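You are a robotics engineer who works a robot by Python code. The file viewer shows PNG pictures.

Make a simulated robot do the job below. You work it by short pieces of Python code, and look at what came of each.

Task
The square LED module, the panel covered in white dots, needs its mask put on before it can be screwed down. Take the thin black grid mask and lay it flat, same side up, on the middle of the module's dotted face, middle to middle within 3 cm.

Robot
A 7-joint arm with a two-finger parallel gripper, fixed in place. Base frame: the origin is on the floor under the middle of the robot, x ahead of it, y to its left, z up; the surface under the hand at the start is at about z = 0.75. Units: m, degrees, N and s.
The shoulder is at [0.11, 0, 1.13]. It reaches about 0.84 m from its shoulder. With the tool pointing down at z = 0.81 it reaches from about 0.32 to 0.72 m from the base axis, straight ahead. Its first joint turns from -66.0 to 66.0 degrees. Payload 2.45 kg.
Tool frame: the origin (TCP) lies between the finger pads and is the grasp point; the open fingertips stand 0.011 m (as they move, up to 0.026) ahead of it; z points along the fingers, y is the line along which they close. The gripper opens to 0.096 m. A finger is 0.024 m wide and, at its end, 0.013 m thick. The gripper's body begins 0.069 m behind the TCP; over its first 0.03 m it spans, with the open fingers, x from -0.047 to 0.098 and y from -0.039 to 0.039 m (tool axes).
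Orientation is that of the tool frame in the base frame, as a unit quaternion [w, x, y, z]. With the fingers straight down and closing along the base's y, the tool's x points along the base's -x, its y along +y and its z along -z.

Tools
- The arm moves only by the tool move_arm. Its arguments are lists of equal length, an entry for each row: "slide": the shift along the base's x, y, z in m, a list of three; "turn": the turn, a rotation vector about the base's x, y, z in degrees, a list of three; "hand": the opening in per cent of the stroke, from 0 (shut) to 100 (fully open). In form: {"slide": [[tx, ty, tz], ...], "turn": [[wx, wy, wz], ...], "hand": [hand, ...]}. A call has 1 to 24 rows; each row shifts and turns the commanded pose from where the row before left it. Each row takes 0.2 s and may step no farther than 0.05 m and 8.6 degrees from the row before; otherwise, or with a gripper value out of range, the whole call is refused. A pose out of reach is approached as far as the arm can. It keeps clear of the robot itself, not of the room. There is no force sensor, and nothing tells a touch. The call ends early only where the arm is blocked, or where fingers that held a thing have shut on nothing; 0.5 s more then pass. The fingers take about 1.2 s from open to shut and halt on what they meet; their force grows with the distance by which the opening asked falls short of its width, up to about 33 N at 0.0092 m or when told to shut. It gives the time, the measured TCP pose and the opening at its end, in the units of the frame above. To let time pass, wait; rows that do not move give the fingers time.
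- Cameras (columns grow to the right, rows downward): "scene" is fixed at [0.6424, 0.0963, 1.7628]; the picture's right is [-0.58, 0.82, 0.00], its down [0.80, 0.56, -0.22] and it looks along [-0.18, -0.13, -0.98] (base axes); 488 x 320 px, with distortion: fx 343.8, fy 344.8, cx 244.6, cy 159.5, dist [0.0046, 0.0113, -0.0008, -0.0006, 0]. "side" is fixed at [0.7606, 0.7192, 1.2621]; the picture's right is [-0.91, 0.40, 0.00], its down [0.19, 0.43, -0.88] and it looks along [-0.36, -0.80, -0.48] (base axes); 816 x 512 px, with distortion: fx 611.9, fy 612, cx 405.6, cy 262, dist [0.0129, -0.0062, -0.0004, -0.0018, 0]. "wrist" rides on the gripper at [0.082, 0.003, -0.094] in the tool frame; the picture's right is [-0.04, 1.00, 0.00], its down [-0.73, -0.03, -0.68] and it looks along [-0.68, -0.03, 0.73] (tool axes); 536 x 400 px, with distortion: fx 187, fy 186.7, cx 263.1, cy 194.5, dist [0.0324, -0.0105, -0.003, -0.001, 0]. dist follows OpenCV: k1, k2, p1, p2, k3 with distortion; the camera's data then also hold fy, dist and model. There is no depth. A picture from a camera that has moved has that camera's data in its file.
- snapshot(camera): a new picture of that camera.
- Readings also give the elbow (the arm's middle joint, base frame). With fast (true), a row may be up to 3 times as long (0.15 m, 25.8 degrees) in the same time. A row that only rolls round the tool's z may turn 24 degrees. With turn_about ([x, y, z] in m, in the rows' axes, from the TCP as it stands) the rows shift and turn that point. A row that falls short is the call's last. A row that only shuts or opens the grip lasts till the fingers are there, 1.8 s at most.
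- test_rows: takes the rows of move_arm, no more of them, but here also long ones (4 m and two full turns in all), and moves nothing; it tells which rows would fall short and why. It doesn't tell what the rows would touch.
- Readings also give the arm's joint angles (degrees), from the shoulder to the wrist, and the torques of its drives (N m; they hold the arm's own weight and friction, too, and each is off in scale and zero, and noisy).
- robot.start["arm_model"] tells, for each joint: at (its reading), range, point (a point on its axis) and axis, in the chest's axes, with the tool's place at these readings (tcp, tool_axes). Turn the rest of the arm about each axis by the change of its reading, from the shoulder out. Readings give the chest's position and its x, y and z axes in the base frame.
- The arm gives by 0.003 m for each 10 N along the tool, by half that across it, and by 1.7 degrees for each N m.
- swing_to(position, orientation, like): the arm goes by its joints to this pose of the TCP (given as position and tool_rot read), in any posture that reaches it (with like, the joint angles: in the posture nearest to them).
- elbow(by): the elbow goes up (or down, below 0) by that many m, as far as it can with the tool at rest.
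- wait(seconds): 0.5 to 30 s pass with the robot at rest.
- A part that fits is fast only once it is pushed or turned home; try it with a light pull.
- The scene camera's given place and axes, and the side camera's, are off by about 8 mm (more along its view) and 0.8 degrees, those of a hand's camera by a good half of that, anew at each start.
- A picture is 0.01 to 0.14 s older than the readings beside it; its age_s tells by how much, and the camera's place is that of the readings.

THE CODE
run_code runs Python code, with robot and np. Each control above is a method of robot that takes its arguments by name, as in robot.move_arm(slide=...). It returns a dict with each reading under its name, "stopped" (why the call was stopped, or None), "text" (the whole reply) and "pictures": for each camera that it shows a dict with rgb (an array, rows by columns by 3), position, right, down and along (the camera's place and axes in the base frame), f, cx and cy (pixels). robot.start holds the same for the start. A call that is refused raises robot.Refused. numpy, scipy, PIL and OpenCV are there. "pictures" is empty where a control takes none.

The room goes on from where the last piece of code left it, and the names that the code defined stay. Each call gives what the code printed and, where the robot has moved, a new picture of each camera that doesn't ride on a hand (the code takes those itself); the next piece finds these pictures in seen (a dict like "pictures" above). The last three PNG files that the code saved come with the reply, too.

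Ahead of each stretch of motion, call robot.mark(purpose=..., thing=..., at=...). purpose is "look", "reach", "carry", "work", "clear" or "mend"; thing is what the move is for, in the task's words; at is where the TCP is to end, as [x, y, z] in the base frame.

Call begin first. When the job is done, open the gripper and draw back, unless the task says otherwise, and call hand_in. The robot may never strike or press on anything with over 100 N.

Request:
begin()

```text
The code runs in /workdir/runs/start0.
clock: 0.0
position: [0.4636, 0.0075, 1.0616]
tool_rot: [0.0, 0.001, 1.0, 0.0]
width: 0.0962
joint angles: [-1.6, 13.0, -0.4, 114.5, 0.1, 52.4, 1.1]
joint torques: [0.15, -7.87, 0.03, -3.64, 0.08, 0.0, -0.01]
elbow: [0.2115, 0.003, 1.4398]
chest position: [0.11, 0.0005, 1.1302]
chest axes: [[1.0, 0.0002, 0.0], [-0.0002, 1.0, 0.0], [0.0, 0.0, 1.0]]
at 0 s; pictures: scene, side
```

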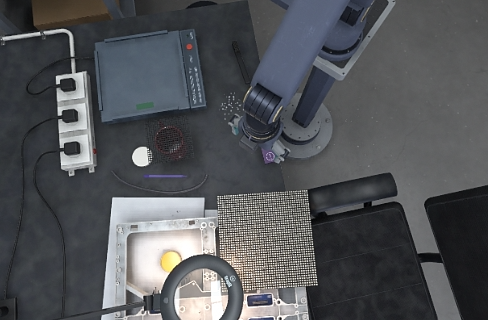

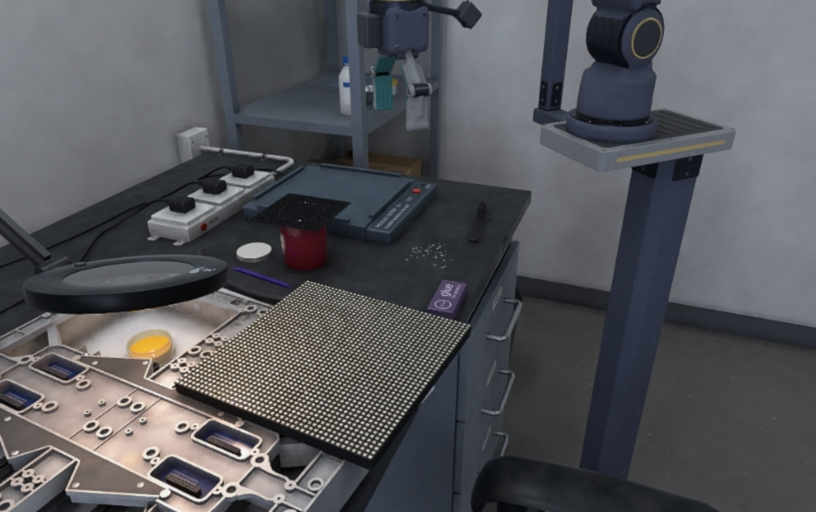

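```python
import cv2, numpy as np
from PIL import Image
print(robot.start.keys())
print(robot.start['arm_model'])
P=robot.start['pictures']
for k,v in P.items(): print(k,{a:b for a,b in v.items() if a!='rgb'})
def crop(pic,box,s,name,gain=1.0):
    im=Image.fromarray(pic['rgb']).crop(box)
    im=im.resize((im.width*s,im.height*s),Image.BICUBIC)
    a=np.array(im).astype(float)/255
    a=(a**(1/gain)*255).clip(0,255).astype(np.uint8)
    Image.fromarray(a).save(name)
crop(P['scene'],(120,100,220,200),9,'a.png',1.6)
crop(P['side'],(220,170,380,290),6,'b.png',1.6)
w=robot.snapshot(camera='wrist')
W0=w['pictures']['wrist']
print({a:b for a,b in W0.items() if a!='rgb'})
crop(W0,(0,0,536,400),2,'c.png',1.3)
```

```text
dict_keys(['stopped', 'text', 'clock', 'position', 'tool_rot', 'width', 'joint angles', 'joint torques', 'elbow', 'chest position', 'chest axes', 'pictures', 'arm_model'])
{'at': [-1.63, 13.04, -0.44, 114.52, 0.12, 52.45, 1.11], 'range': [[-64.0, 64.0], [-84.0, 118.0], [-147.0, 147.0], [2.0, 147.0], [-164.0, 164.0], [-115.0, 115.0], [-172.0, 172.0]], 'point': [[0.0, 0.0, -0.116], [0.0, 0.0, 0.0], [0.0218, 0.0006, 0.0942], [0.0998, 0.0026, 0.3078], [0.1922, 0.0045, 0.2718], [0.3526, 0.0077, 0.1485], [0.3526, 0.0076, 0.0835]], 'axis': [[0.0, 0.0, -1.0], [-0.0284, 0.9996, 0.0], [0.2255, 0.0064, 0.9742], [-0.021, 0.9998, -0.0017], [0.7926, 0.0156, -0.6095], [-0.0197, 0.9998, 0.0], [0.0, 0.0, -1.0]], 'slides': [False, False, False, False, False, False, False], 'tcp': [0.3526, 0.0076, -0.0681], 'tool_axes': [[-1.0, -0.0002, 0.0], [-0.0002, 1.0, 0.0], [0.0, 0.0, -1.0]]}
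scene {'position': array([0.6424, 0.0963, 1.7628]), 'right': array([-0.5751,  0.8181,  0.    ]), 'down': array([ 0.7981,  0.5611, -0.2194]), 'along': array([-0.1795, -0.1262, -0.9756]), 'f': 343.8, 'cx': 244.6, 'cy': 159.5, 'fy': 344.8, 'dist': array([ 0.0046,  0.0113, -0.0008, -0.0006,  0.    ]), 'model': 'radial', 'age_s': 0.125}
wrist {'position': array([0.3802, 0.0106, 1.1544]), 'right': array([3.950e-02, 9.992e-01, 4.000e-04]), 'down': array([ 0.734 , -0.0293,  0.6784]), 'along': array([ 0.6779, -0.0266, -0.7346]), 'f': 187.0, 'cx': 263.1, 'cy': 194.5, 'fy': 186.7, 'dist': array([ 0.0324, -0.0105, -0.003 , -0.001 ,  0.    ]), 'model': 'radial', 'age_s': 0.11}
side {'position': array([0.7606, 0.7192, 1.2621]), 'right': array([-0.9145,  0.4046,  0.    ]), 'down': array([ 0.1922,  0.4345, -0.8799]), 'along': array([-0.356 , -0.8047, -0.4751]), 'f': 611.9, 'cx': 405.6, 'cy': 262.0, 'fy': 612.0, 'dist': array([ 0.0129, -0.0062, -0.0004, -0.0018,  0.    ]), 'model': 'radial', 'age_s': 0.103}
{'position': array([0.3802, 0.0106, 1.1544]), 'right': array([3.950e-02, 9.992e-01, 4.000e-04]), 'down': array([ 0.734 , -0.0293,  0.6784]), 'along': array([ 0.6779, -0.0266, -0.7346]), 'f': 187.0, 'cx': 263.1, 'cy': 194.5, 'fy': 186.7, 'dist': array([ 0.0324, -0.0105, -0.003 , -0.001 ,  0.    ]), 'model': 'radial', 'age_s': 0.11}
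at 0 s; pictures: a.png, b.png, c.png
```

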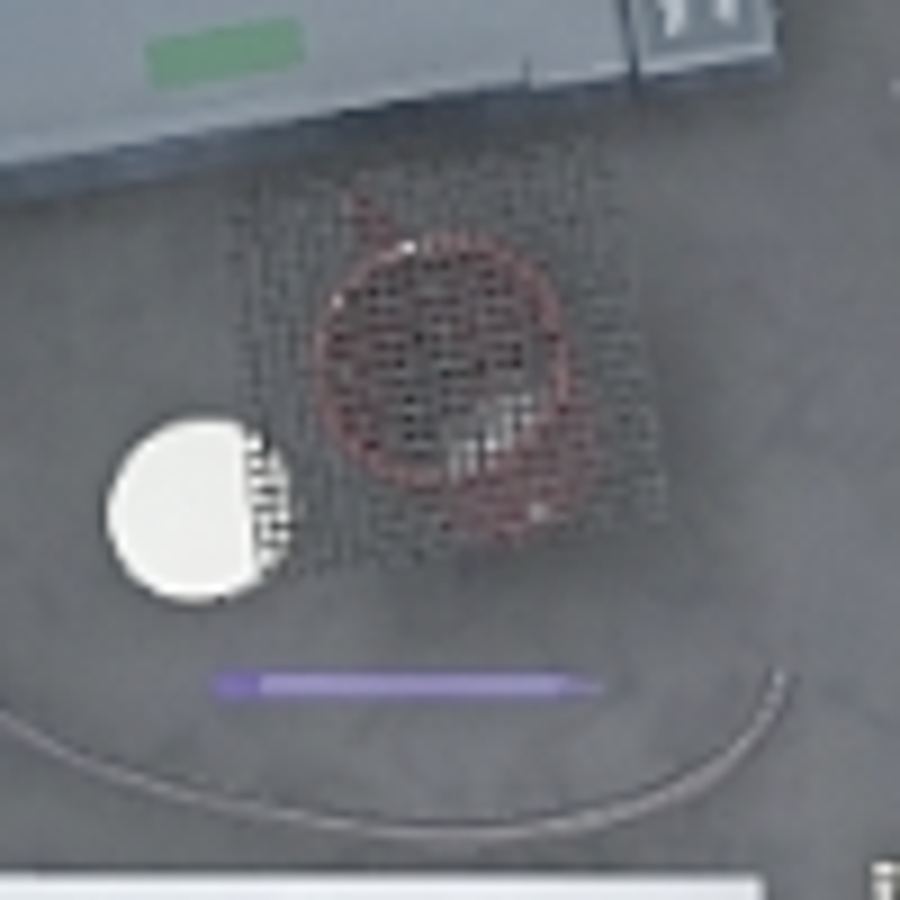

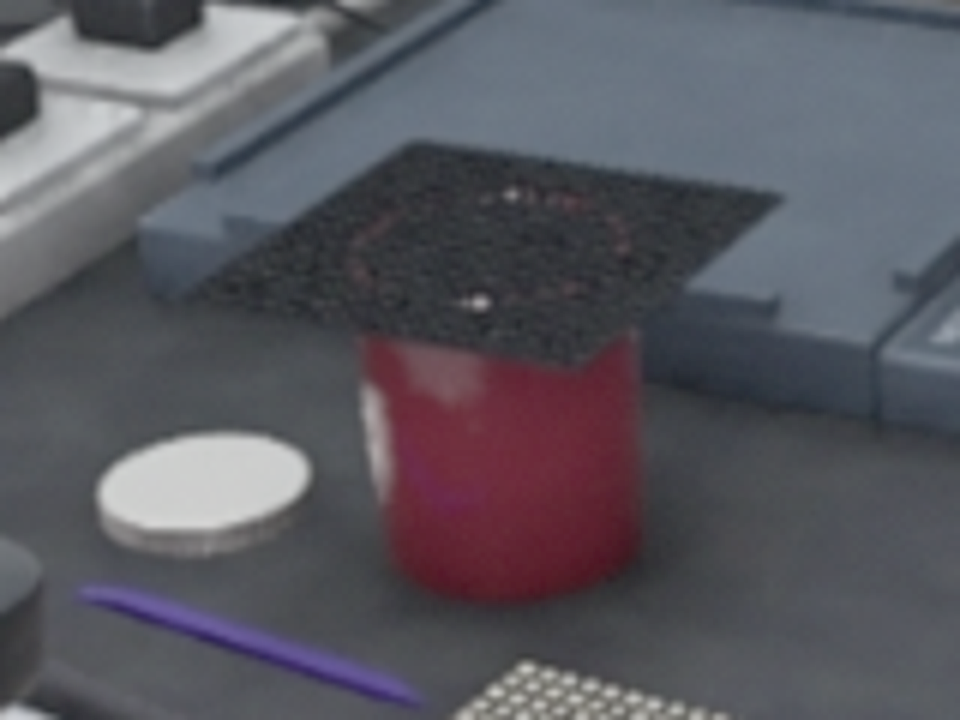

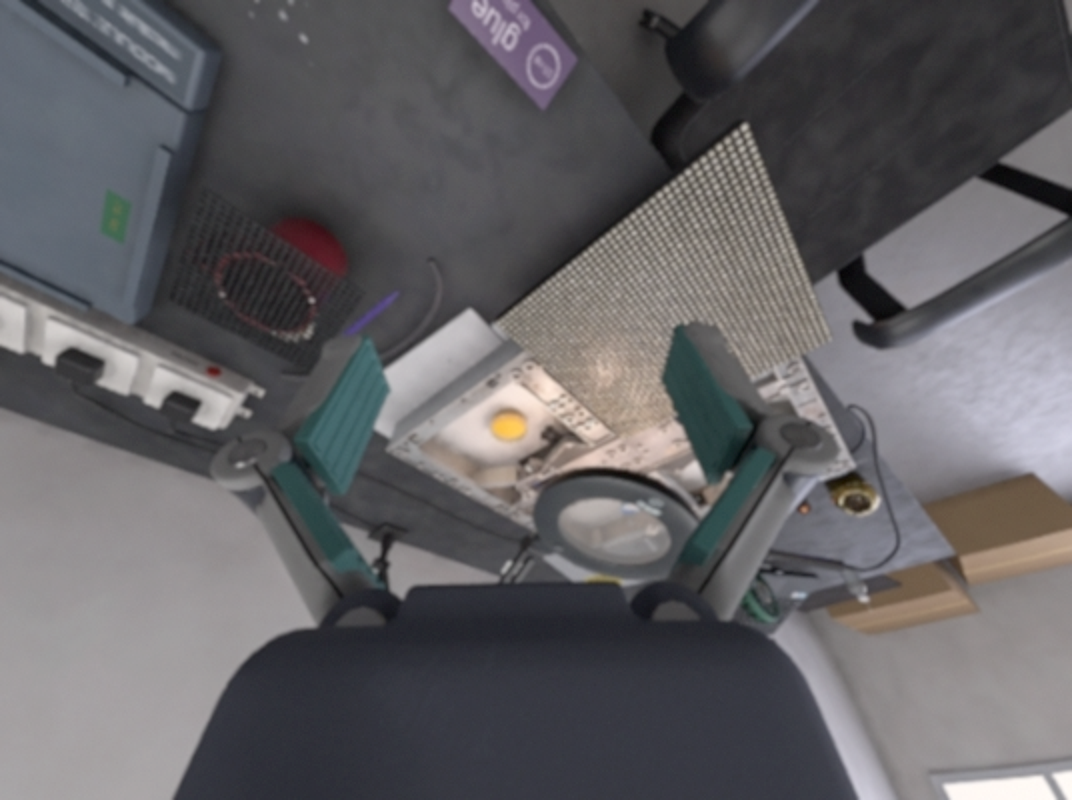

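```python
crop(P['scene'],(140,170,340,320),6,'a.png',1.2)
crop(P['side'],(0,220,500,512),3,'b.png',1.2)
crop(W0,(70,70,230,210),7,'c.png',1.7)
```

```text
at 0 s; pictures: a.png, b.png, c.png
```

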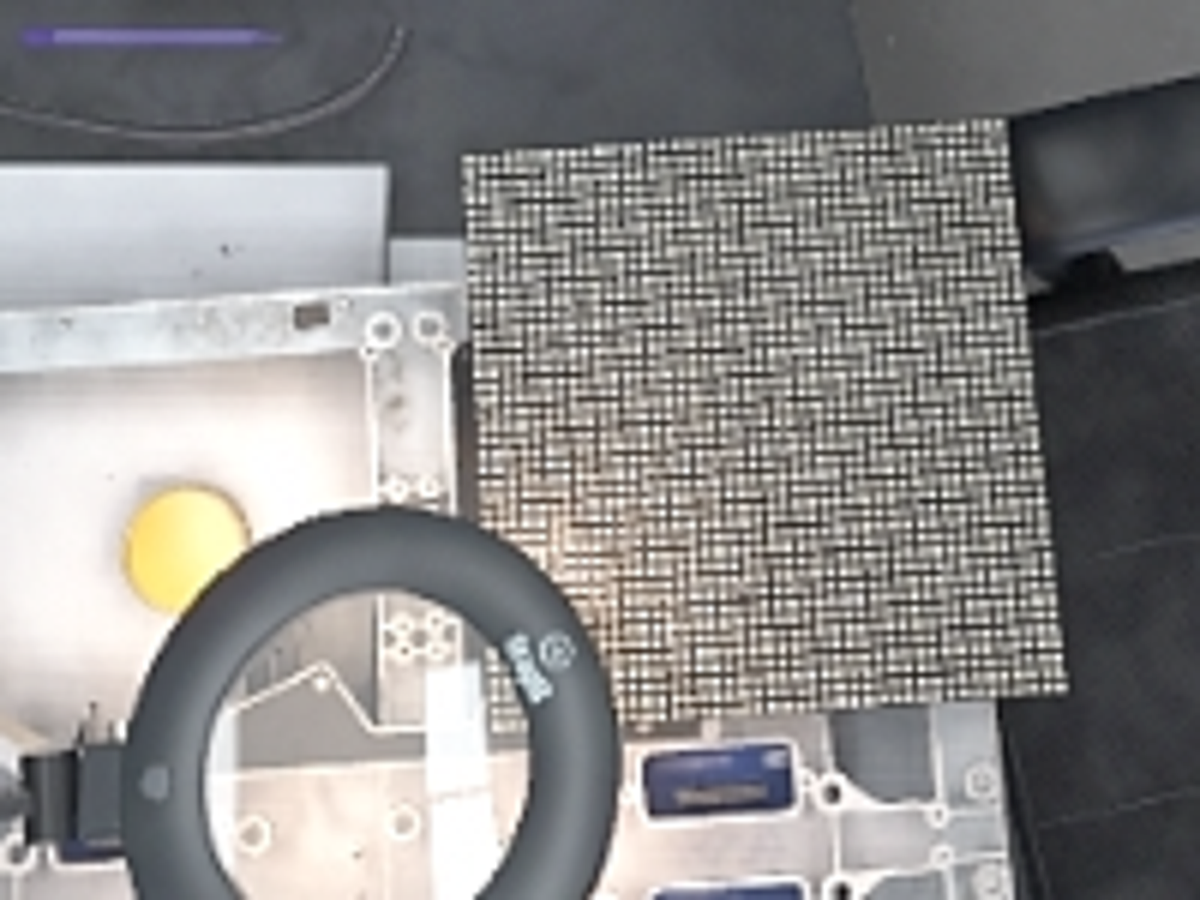

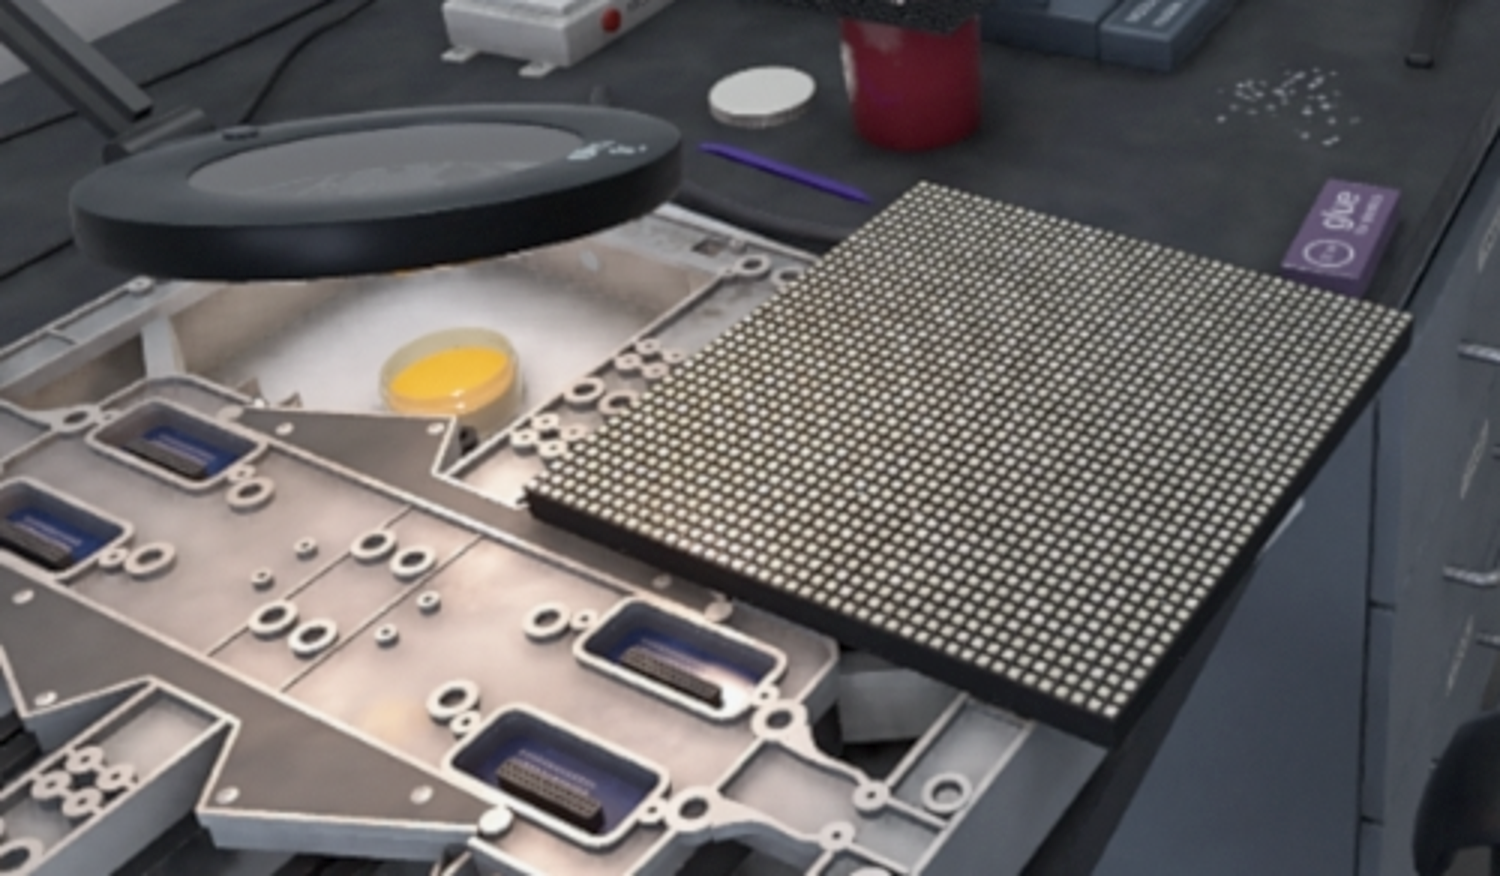

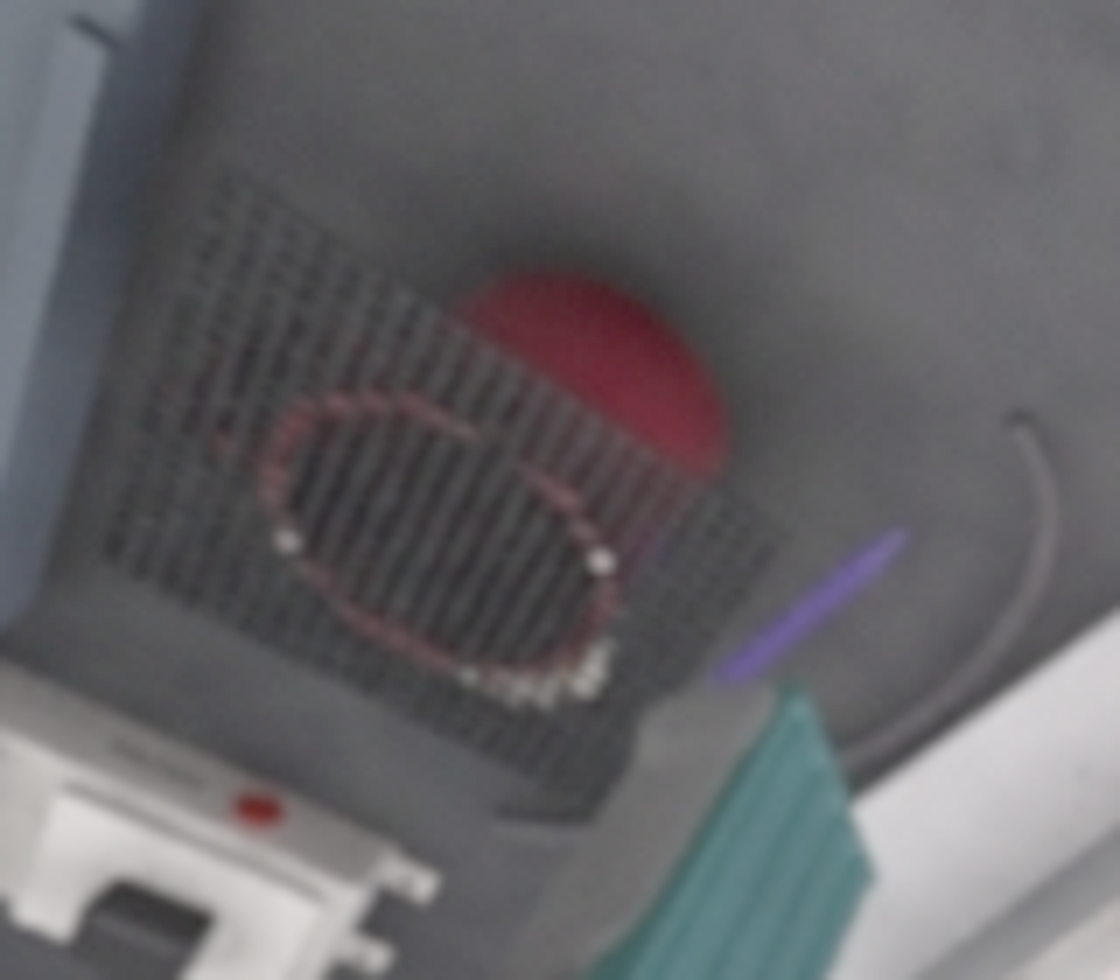

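```python
def Kd(p): return np.array([[p['f'],0,p['cx']],[0,p.get('fy',p['f']),p['cy']],[0,0,1]]),np.array(p.get('dist',np.zeros(5)),float)
def Rc(p): return np.array([p['right'],p['down'],p['along']],float)
def ray(p,uv):
    K,d=Kd(p)
    n=cv2.undistortPointsIter(np.array([[uv]],float),K,d,None,None,(3,100,1e-10))[0,0]
    v=Rc(p).T@np.array([n[0],n[1],1]); return np.array(p['position'],float),v/np.linalg.norm(v)
def proj(p,X):
    K,d=Kd(p); X=np.atleast_2d(X).astype(float)
    c=(X-p['position'])@Rc(p).T
    return cv2.projectPoints(c,np.zeros(3),np.zeros(3),K,d)[0][:,0]
def tri(obs):
    A=np.zeros((3,3));b=np.zeros(3)
    for p,uv in obs:
        o,v=ray(p,uv);M=np.eye(3)-np.outer(v,v);A+=M;b+=M@o
    X=np.linalg.solve(A,b)
    return X,[np.round(proj(p,X)[0]-uv,1) for p,uv in obs]
def onz(p,uv,z):
    o,v=ray(p,uv);return o+v*(z-o[2])/v[2]
def cu(box,s,x,y): return np.array([box[0]+(x+.5)/s-.5,box[1]+(y+.5)/s-.5])
S=P['scene'];D=P['side']
np.set_printoptions(precision=4,suppress=True)
sc=lambda x,y:(S,cu((140,170),6,x,y)); sd=lambda x,y:(D,cu((0,220),3,x,y)); wr=lambda x,y:(W0,cu((0,0),2,x,y))
sc2=lambda x,y:(S,cu((120,100),9,x,y)); sd2=lambda x,y:(D,cu((220,170),6,x,y)); wr2=lambda x,y:(W0,cu((70,70),7,x,y))
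pts={
'modA':[sc(461,155),sd(922,180),wr(492,324)],
'modB':[sc(1005,118),sd(1413,314),wr(747,121)],
'modC':[sc(1069,692),sd(1115,718),wr(831,339)],
'modD':[sc(493,733),sd(524,489)],
'mk1':[sc2(612,135),sd2(786,196),wr2(232,168)],
'mk2':[sc2(675,523),sd2(577,368),wr2(790,528)],
'mk3':[sc2(262,583),sd2(185,296)],
'mk4':[sc2(222,192),sd2(415,140),wr2(100,556)],
'pen1':[sc2(607,687),sd2(425,702),wr2(908,530)],
'pen2':[sc2(212,685),sd2(80,594),wr2(718,682)],
'lid':[sc2(198,510),sd2(204,482)],
'rim':[sc2(442,360),sd2(492,247),wr2(440,535)],
'yellow':[sc(186,549),sd(450,373),wr(508,424)],
}
for k,o in pts.items(): print(k,*tri(o), '| 2cam',tri(o[:2])[0])
```

```text
modA [ 0.5899 -0.0309  0.8254] [array([ 1.2, -2. ]), array([-5. ,  0.3]), array([ 1.1, -0.4])] | 2cam [ 0.5899 -0.0287  0.8262]
modB [0.4324 0.1654 0.8258] [array([ 2.1, -1.7]), array([-4.6,  1.4]), array([-0.5,  1.3])] | 2cam [0.4335 0.1657 0.8268]
modC [0.6261 0.3219 0.825 ] [array([ 1.8, -1.6]), array([-6.1,  1.2]), array([-0.2,  0.2])] | 2cam [0.6263 0.3218 0.8253]
modD [0.7833 0.1275 0.8232] [array([ 1.3, -1.7]), array([-5. ,  0.4])] | 2cam [0.7833 0.1275 0.8232]
mk1 [ 0.4539 -0.2273  0.8457] [array([ 1.6, -1.6]), array([-3.7,  0.2]), array([ 0.9, -0.1])] | 2cam [ 0.454  -0.2265  0.8456]
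mk2 [ 0.5413 -0.1389  0.8446] [array([ 1.1, -2.3]), array([-3.1,  0.9]), array([1.3, 0.9])] | 2cam [ 0.5429 -0.1357  0.8472]
mk3 [ 0.6282 -0.2269  0.8459] [array([ 1.9, -1.7]), array([-4.3,  0.2])] | 2cam [ 0.6282 -0.2269  0.8459]
mk4 [ 0.5402 -0.3153  0.8462] [array([ 1.2, -1.3]), array([-3.2, -0.5]), array([ 1. , -0.7])] | 2cam [ 0.5398 -0.3153  0.8447]
pen1 [ 0.5898 -0.1463  0.751 ] [array([ 1.3, -1.7]), array([-3.7,  0.4]), array([0.5, 0.1])] | 2cam [ 0.5901 -0.145   0.7519]
pen2 [ 0.6625 -0.2509  0.7415] [array([ 3.4, -1.1]), array([-2.1,  3.6]), array([-3.3,  2.8])] | 2cam [ 0.6644 -0.254   0.7471]
lid [ 0.6203 -0.2915  0.7566] [array([ 1.7, -1.6]), array([-3.9,  0.2])] | 2cam [ 0.6203 -0.2915  0.7566]
rim [ 0.5407 -0.2284  0.8439] [array([ 1.4, -2.4]), array([-3.5,  0.5]), array([1.7, 0.7])] | 2cam [ 0.5421 -0.2253  0.8457]
yellow [ 0.8067 -0.0347  0.7724] [array([ 1.2, -2.1]), array([-3.4,  1.7]), array([-0. ,  0.8])] | 2cam [ 0.8072 -0.0331  0.776 ]
at 0 s; pictures: none, as the robot has not moved
```

```python
crop(D,(330,0,500,150),7,'a.png',1.6)
crop(S,(205,60,315,180),8,'b.png',1.4)
crop(W0,(90,130,450,340),4,'c.png',1.3)
print('armrest',tri([(S,(312,202)),wr(690,60)]))
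print('lamp logo',tri([sc(527,668),sd(585,152),wr(635,507)]))
print('lamp ctr',tri([sc(368,768),sd(385,160),wr(612,528)]))
print('glue',tri([(S,(269.5,156.5)),sd(1328,253),wr(543,66)]))
print(proj(D,[0.4636,0.0075,1.0616]),proj(S,[0.4636,0.0075,1.0616]))
```

```text
armrest (array([0.4072, 0.2194, 0.5233]), [array([-1.8,  0.2]), array([ 2.5, -2.4])])
lamp logo (array([0.74  , 0.1152, 0.9494]), [array([-0.9, -2.5]), array([-4.8, -0. ]), array([ 2.6, -0.5])])
lamp ctr (array([0.8018, 0.0924, 0.9455]), [array([ 1.2, -1.6]), array([-2.2,  2.5]), array([-0.5,  1.5])])
glue (array([0.3998, 0.0238, 0.7654]), [array([ 2. , -2.2]), array([-4.6,  1.4]), array([0.5, 1.6])])
[[392.591  111.6196]] [[258.8647 141.1613]]
at 0 s; pictures: a.png, b.png, c.png
```

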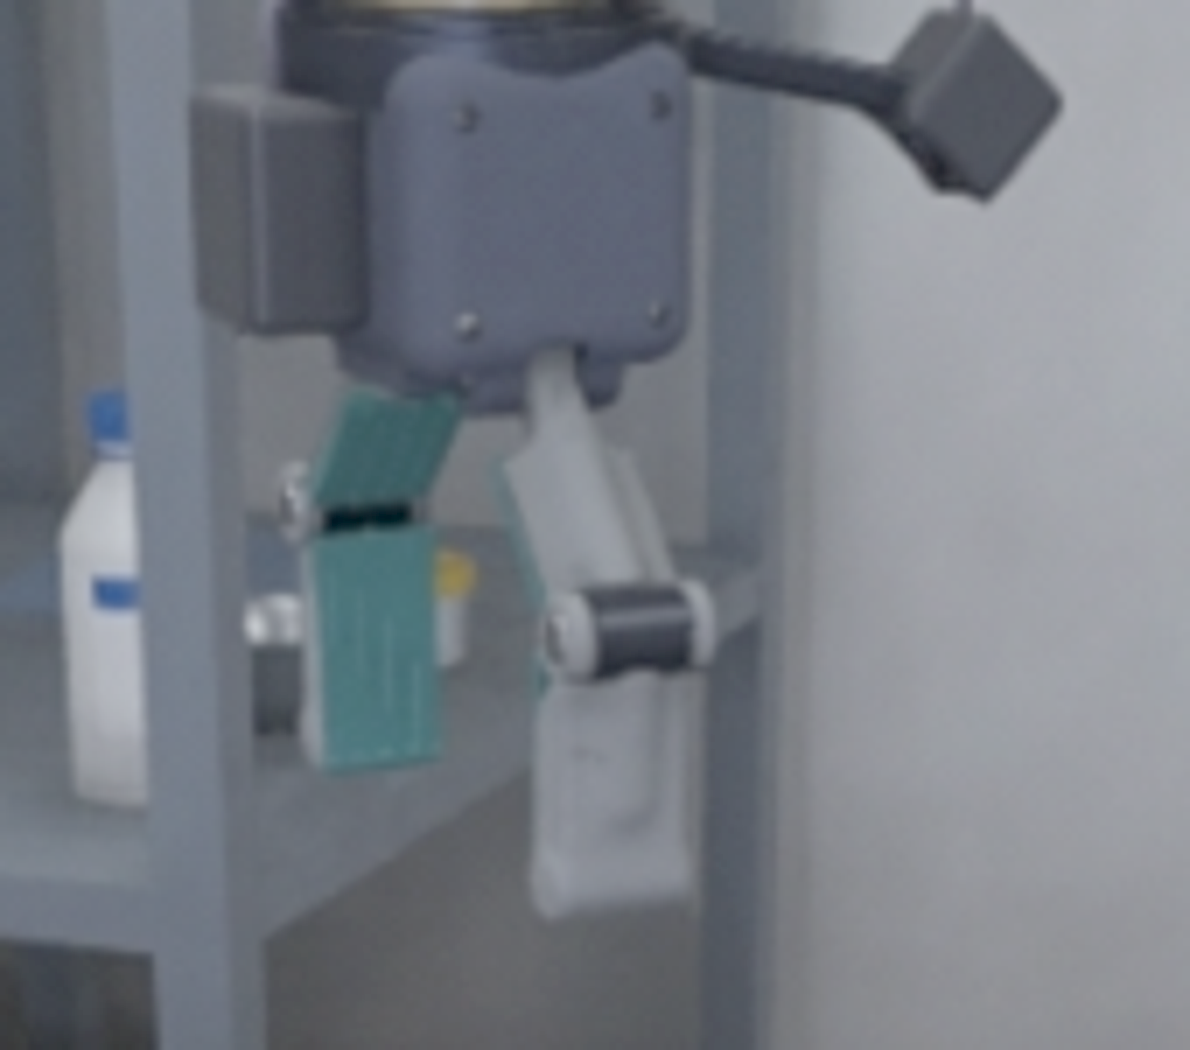

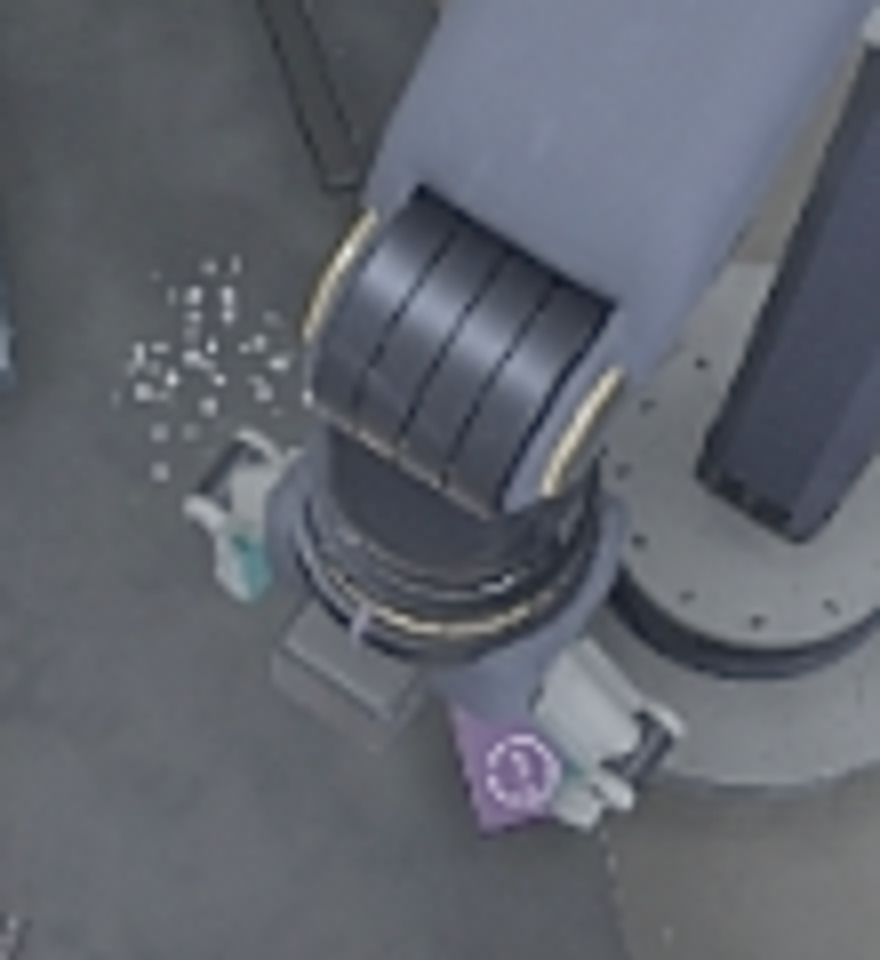

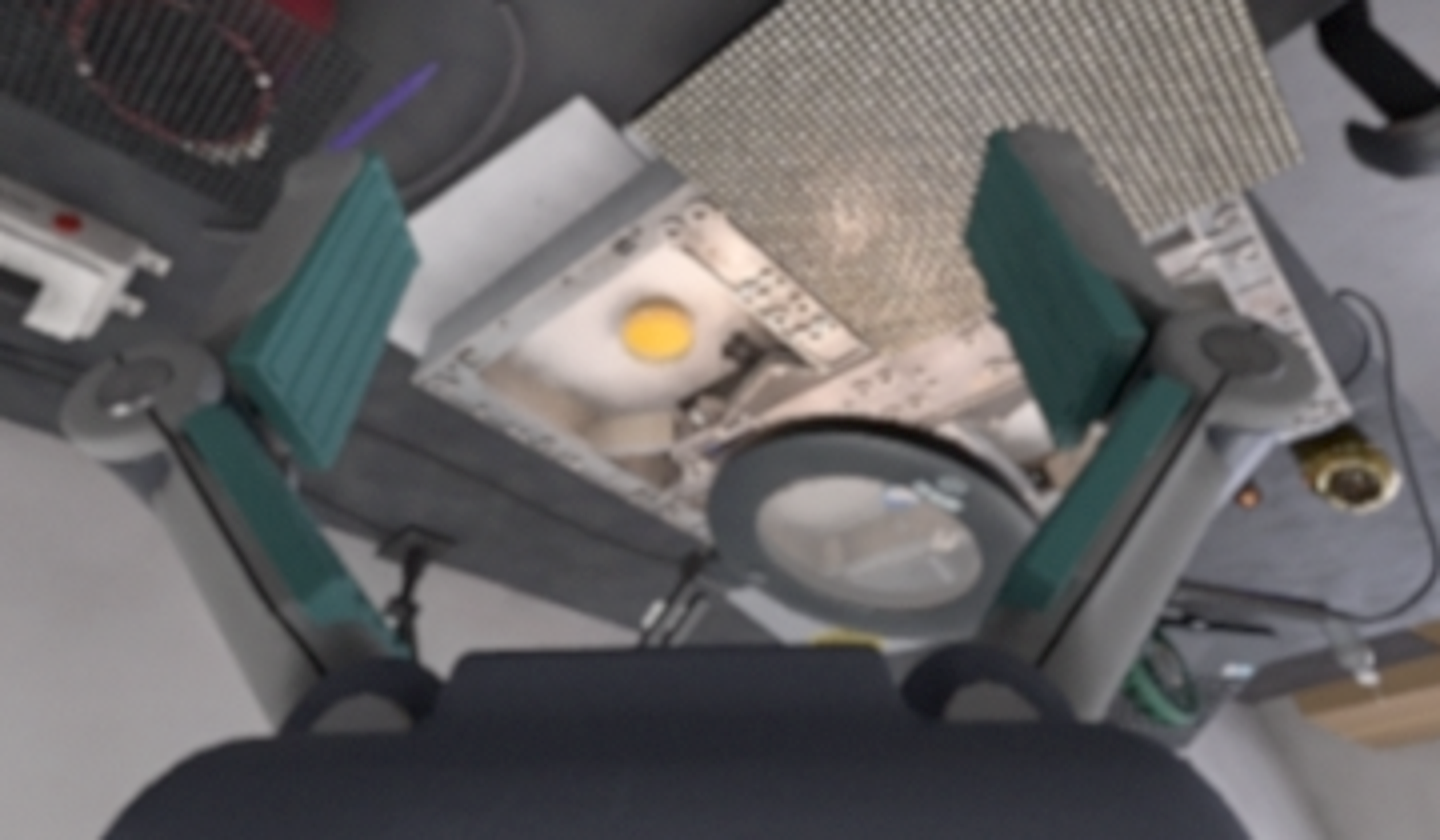

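```python
from scipy.spatial.transform import Rotation as Rot, Slerp
from scipy.optimize import least_squares
def RQ(q): return Rot.from_quat([q[1],q[2],q[3],q[0]])
p0=np.array(robot.start['position']);R0=RQ(robot.start['tool_rot'])
def ontoolx(pic,p,R,uv,x):
    o,v=ray(pic,uv);o=R.inv().apply(o-p);v=R.inv().apply(v);return o+v*(x-o[0])/v[0]
for n,(x,y),tx in [('L tip in',(378,153),.012),('L tip far',(420,260),-.012),('L tip out',(295,165),.012),('L pad base',(245,372),.012),('L knuckle c',(135,385),.015),('L knuckle out',(62,420),.015),('L link base out',(280,725),.004),
   ('R tip in',(995,130),.012),('R tip far',(965,238),-.012),('R tip out',(1075,135),.012),('R pad base',(1130,335),.012),('R knuckle c',(1238,348),.015),('R knuckle out',(1320,385),.015),('R link out',(1118,710),.004)]:
    print(n,ontoolx(W0,p0,R0,cu((90,130),4,x,y),tx))
print('cam in tool',R0.inv().apply(W0['position']-p0))
sd3=lambda x,y:(D,cu((330,0),7,x,y)); sc3=lambda x,y:(S,cu((205,60),8,x,y))
for n,o in {'kn+y front':[sc3(622,800),sd3(558,635)],'kn-y front':[sc3(195,515),sd3(290,500)],'kn+y back':[sc3(678,718),sd3(712,620)]}.items():
    X,e=tri(o);print(n,R0.inv().apply(X-p0),e)
```

```text
L tip in [ 0.012  -0.0533  0.0133]
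L tip far [-0.012  -0.0529  0.0125]
L tip out [ 0.012  -0.0662  0.0104]
L pad base [ 0.012  -0.0551 -0.0338]
L knuckle c [ 0.015  -0.0647 -0.0378]
L knuckle out [ 0.015  -0.0702 -0.0425]
L link base out [ 0.004  -0.039  -0.0701]
R tip in [0.012  0.0507 0.0144]
R tip far [-0.012   0.0508  0.0144]
R tip out [0.012 0.063 0.012]
R pad base [ 0.012   0.0537 -0.0314]
R knuckle c [ 0.015   0.0625 -0.0363]
R knuckle out [ 0.015   0.0683 -0.0418]
R link out [ 0.004   0.0391 -0.0699]
cam in tool [ 0.0834  0.0029 -0.0928]
kn+y front [-0.0106  0.0656 -0.0402] [array([ 1.7, -1.2]), array([-3.4,  0.8])]
kn-y front [-0.0096 -0.0636 -0.0382] [array([ 2.2, -1.7]), array([-4.2,  0.7])]
kn+y back [ 0.0159  0.0659 -0.0399] [array([ 2.2, -1.5]), array([-4.4,  1.1])]
at 0 s; pictures: none, as the robot has not moved
```

```python
def adj(pic,d,Rt=None):
    # d: shift and rotation; for wrist given in tool axes (Rt)
    q=dict(pic); t=np.array(d[:3]); r=np.array(d[3:])
    if Rt is not None: t=Rt.apply(t); r=Rt.apply(r)
    Rr=Rot.from_rotvec(r); q['position']=pic['position']+t
    for k in('right','down','along'): q[k]=Rr.apply(pic[k])
    return q
S['id']=0;D['id']=1;W0['id']=2;W0['Rt']=R0
def A_(pic,c): return adj(pic,c[pic['id']*6:pic['id']*6+6],pic.get('Rt'))
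pts.pop('pen2',None);pts.pop('yellow',None)
pts['glue']=[(S,np.array((269.5,156.5))),sd(1328,253),wr(543,66)]
pts['k1']=[sc3(622,800),sd3(558,635),(W0,None)][:2]
pts['k2']=[sc3(195,515),sd3(290,500)]
pts['k3']=[sc3(678,718),sd3(712,620),(W0,cu((90,130),4,1238,348))]
pts['k4']=[sc3(248,438),(W0,cu((90,130),4,135,385))]
def BA(pts,extra):
    names=list(pts);X0=np.array([tri(pts[k])[0] for k in names])
    def res(v):
        c=v[:18];X=dict(zip(names,v[18:].reshape(-1,3)));r=[]
        sg=np.r_[[.006]*3,[np.radians(.5)]*3]
        r+=list(c/np.r_[sg,sg,sg*.55])
        for k in names:
            for p,uv in pts[k]: r+=list((proj(A_(p,c),X[k])[0]-uv)/0.7)
        r+=extra(X)
        return np.array(r)
    s=least_squares(res,np.r_[np.zeros(18),X0.ravel()],loss='soft_l1',x_scale=0.005)
    return s.x[:18],dict(zip(names,s.x[18:].reshape(-1,3))),s
def extra(X):
    r=[]
    for g in (['modA','modB','modC','modD'],['mk1','mk2','mk3','mk4']):
        z=np.array([X[k][2] for k in g]); r+=list((z-z.mean())/.0005)
    k=[R0.inv().apply(X[n]-p0) for n in('k1','k2','k3','k4')]
    m=np.mean(k,0); r+=[m[0]/.001,m[1]/.001,(m[2]+.039)/.003]
    r+=[(a[2]-m[2])/.001 for a in k]
    return r
c,X,s=BA(pts,extra)
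print(c.reshape(3,6)[:,:3],np.degrees(c.reshape(3,6)[:,3:]),s.cost)
for k in X: print(k,X[k])
S1=A_(S,c)
rim=np.array([onz(S1,cu((120,100),9,x,y),0.844) for x,y in [(312,360),(573,365),(445,230),(435,490)]])
print(rim,np.linalg.norm(rim[0]-rim[1]),np.linalg.norm(rim[2]-rim[3]))
def Rtool(head,tilt):
    h=np.radians(head);t=np.radians(tilt)
    z=np.array([np.cos(h)*np.cos(t),np.sin(h)*np.cos(t),-np.sin(t)]);x=np.array([np.sin(h),-np.cos(h),0])
    return Rot.from_matrix(np.c_[x,np.cross(z,x),z])
def rows_from(p,R,poses):
    sl=[];tu=[];ha=[]
    for q,Q,h in poses:
        sl.append([float(a) for a in q-p]);tu.append([float(a) for a in (Q*R.inv()).as_rotvec(degrees=True)]);ha.append(float(h));p,R=q,Q
    return dict(slide=sl,turn=tu,hand=ha)
def ease(n): 
    t=np.arange(1,n+1)/n; return t*t*(3-2*t)
def line(p,R,h,q,Q,g,n):
    sp=Slerp([0,1],Rot.concatenate([R,Q]))
    return [(p+(q-p)*u,sp(u),h+(g-h)*u) for u in ease(n)]
e=(X['mk1']+X['mk2'])/2; dv=(X['mk3']+X['mk4'])/2-e; 
ev=(X['mk2']+X['mk3']-X['mk1']-X['mk4'])/2
print(e,dv,np.degrees(np.arctan2(dv[1],dv[0])),np.degrees(np.arctan2(ev[1],ev[0]))-90)
Rg=Rtool(-45,0);zd=Rg.apply([0,0,1])
pre=e-zd*0.055
rw=rows_from(p0,R0,line(p0,R0,100,pre,Rg,36,18))
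print(pre,max(np.linalg.norm(rw['turn'],axis=1)))
print(robot.test_rows(**rw)['text'])
mc=np.mean([X['mod'+k] for k in 'ABCD'],0);print(mc)
Rp=Rtool(-51.3,12)
test=[(pre,Rg,36),(e-zd*.012,Rg,36),(e-zd*.012+[0,0,.06],Rg,0),(np.array([.562,.204,.91]),Rp,0),(np.array([.562,.204,.853]),Rp,0),(np.array([.562,.204,.87]),Rtool(-51.3,45),30),(np.array([.52,.25,.95]),Rtool(-51.3,45),30)]
print(robot.test_rows(**rows_from(p0,R0,test))['text'])
```

```text
[[ 0.0009  0.0001  0.0027]
 [ 0.0025 -0.0026 -0.0028]
 [-0.0025  0.0023 -0.0004]] [[ 0.1011  0.261   0.0839]
 [-0.2598 -0.3529  0.1965]
 [ 0.0449 -0.3838 -0.0282]] 14.3654636981502
modA [ 0.5927 -0.0294  0.828 ]
modB [0.4355 0.1659 0.8281]
modC [0.6285 0.3223 0.8281]
modD [0.7851 0.1302 0.8279]
mk1 [ 0.4581 -0.2257  0.8478]
mk2 [ 0.5449 -0.1378  0.8478]
mk3 [ 0.6307 -0.2266  0.8478]
mk4 [ 0.5445 -0.3144  0.8479]
pen1 [ 0.5936 -0.1444  0.7548]
lid [ 0.6235 -0.2904  0.7597]
rim [ 0.5441 -0.2278  0.8462]
glue [0.4033 0.0246 0.7686]
k1 [0.4765 0.0716 1.101 ]
k2 [ 0.4751 -0.0567  1.1001]
k3 [0.4494 0.0705 1.1005]
k4 [ 0.4523 -0.0558  1.0997]
[[ 0.5683 -0.2593  0.844 ]
 [ 0.5231 -0.1927  0.844 ]
 [ 0.5115 -0.2518  0.844 ]
 [ 0.5789 -0.203   0.844 ]] 0.08056933415504348 0.08325426069795654
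[ 0.5015 -0.1818  0.8478] [ 0.0861 -0.0887  0.0001] -45.83908826705906 -44.56031878166873
[ 0.4626 -0.1429  0.8478] 8.171405279488212
every row is in reach
[0.6105 0.1472 0.828 ]
every row is in reach
at 0 s; pictures: scene, side
```

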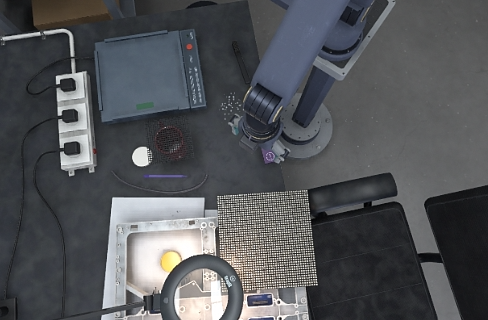

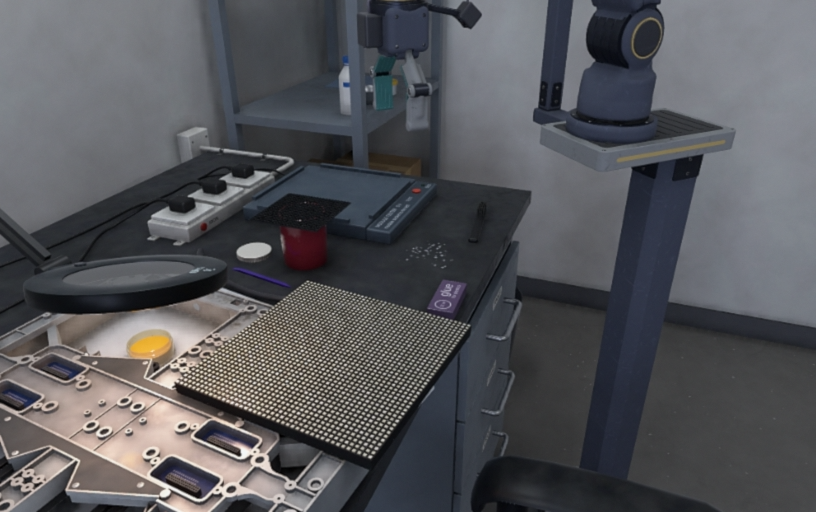

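```python
pre=e-zd*0.05; pre[2]=0.847
cmd=[p0,R0,100]
def go(poses,**k):
    r=robot.move_arm(**rows_from(cmd[0],cmd[1],poses),**k)
    cmd[:]=poses[-1]; print(r['text']); return r
robot.mark(purpose='reach',thing='thin black grid mask',at=[float(a) for a in e-zd*0.012])
r1=go(line(p0,R0,100,pre,Rg,36,18))
W1=robot.snapshot(camera='wrist')['pictures']['wrist']
crop(W1,(0,0,536,400),2,'c.png',1.5)
D1=robot.snapshot(camera='side')['pictures']['side']
crop(D1,(230,160,470,320),5,'b.png',1.5)
print(pre,(RQ(r1['tool_rot'])*Rg.inv()).as_rotvec(degrees=True))
```

```text
clock: 4.2
position: [0.4649, -0.1463, 0.8469]
tool_rot: [-0.273, 0.271, -0.651, 0.655]
width: 0.0331
joint angles: [-38.7, 95.1, -24.2, 122.4, -108.6, 74.2, 131.6]
joint torques: [0.18, -8.39, -3.53, 3.37, 1.01, 0.94, -0.07]
elbow: [0.3651, 0.1892, 1.0754]
joints allow a turn about the tool's z of: [60.0, -310.0]
chest position: [0.11, 0.0005, 1.1302]
chest axes: [[1.0, 0.0, 0.0], [0.0, 1.0, 0.0], [0.0, 0.0, 1.0]]
[ 0.4661 -0.1464  0.847 ] [-0.2373 -0.2736  0.2273]
at 4 s; pictures: scene, side, c.png, b.png
```

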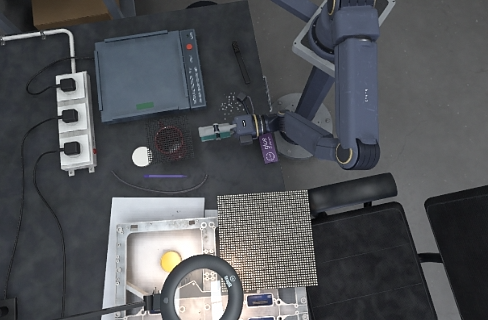

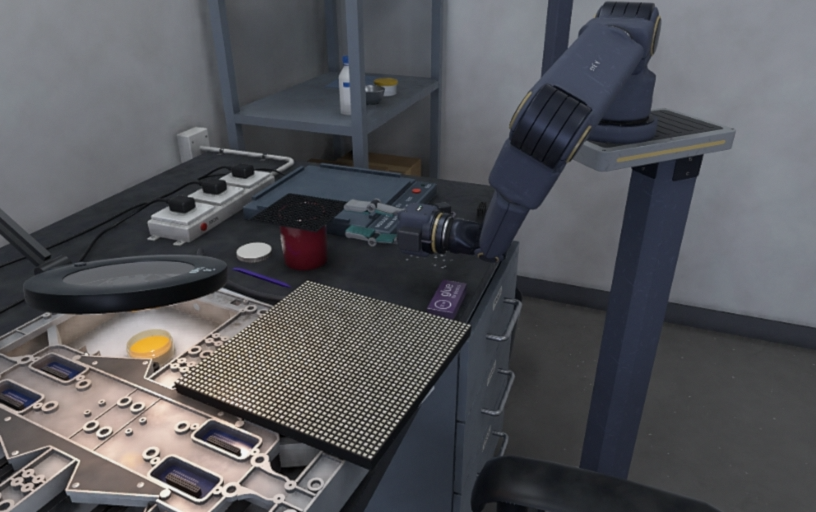

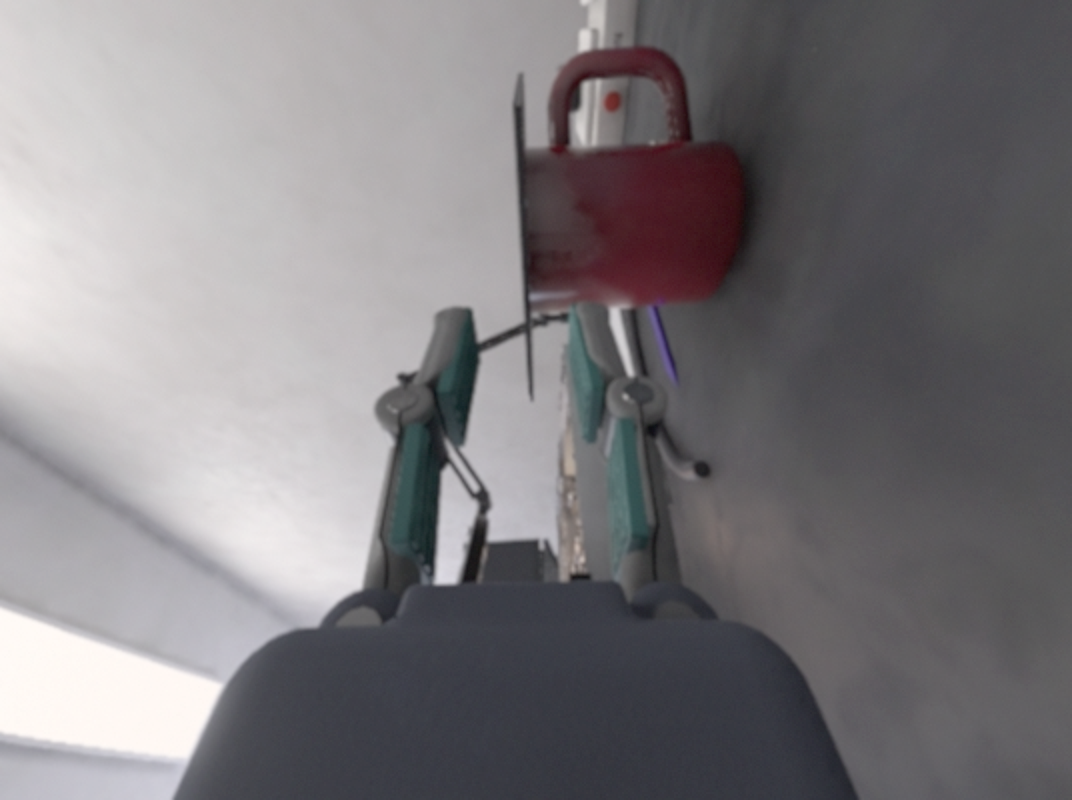

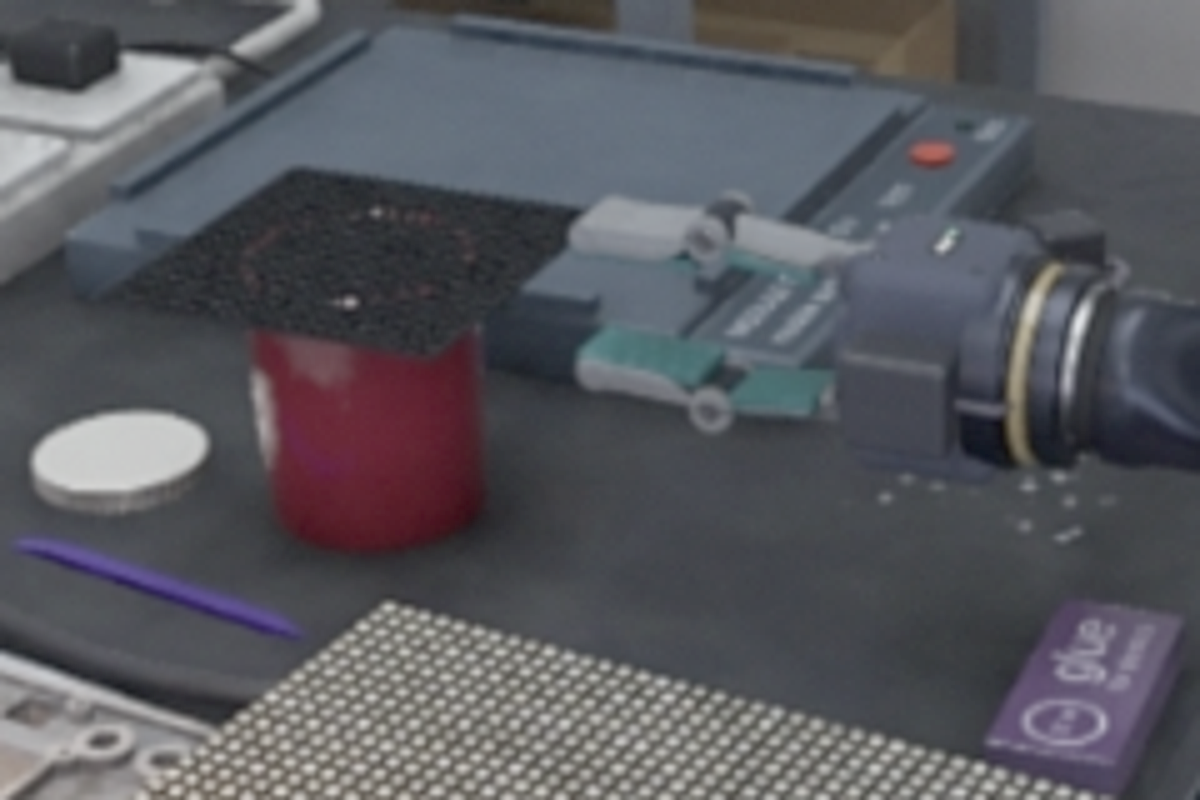

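```python
p1=np.array(r1['position']);R1=RQ(r1['tool_rot'])
W1['id']=2;W1['Rt']=R1;D1['id']=1
Sb=seen['scene'];Sb['id']=0
crop(W1,(170,15,390,235),5,'c.png',1.5)
crop(Sb,(135,100,255,175),10,'a.png',1.6)
Wa=A_(W1,c)
print(Wa['position'])
back=lambda uv,box,s:(uv-np.array(box)+.5)*s-.5
for k in('mk1','mk2','mk3','mk4'): print(k,back(proj(Wa,X[k])[0],(170,15),5))
for t in [(.012,.0166,.026),(.012,-.0166,.026),(-.012,.0166,.026),(-.012,-.0166,.026)]:
    Q=p1+R1.apply(t);print(t,back(proj(Wa,Q)[0],(170,15),5),back(proj(A_(Sb,c),Q)[0],(135,100),10),back(proj(A_(D1,c),Q)[0],(230,160),5))
```

```text
[ 0.3427 -0.1354  0.8405]
mk1 [420.0767 198.6672]
mk2 [463.3231 915.3713]
mk3 [466.2453 632.0157]
mk4 [442.8994  99.7367]
(0.012, 0.0166, 0.026) [561.5326 657.6234] [652.5922 323.4216] [610.2434 324.8987]
(0.012, -0.0166, 0.026) [328.0478 665.6324] [638.4495 286.8194] [605.8238 233.1565]
(-0.012, 0.0166, 0.026) [556.8466 794.432 ] [665.028  403.8185] [578.5703 353.7225]
(-0.012, -0.0166, 0.026) [349.4411 800.8504] [651.2388 369.7909] [573.5584 260.6124]
at 4 s; pictures: c.png, a.png
```

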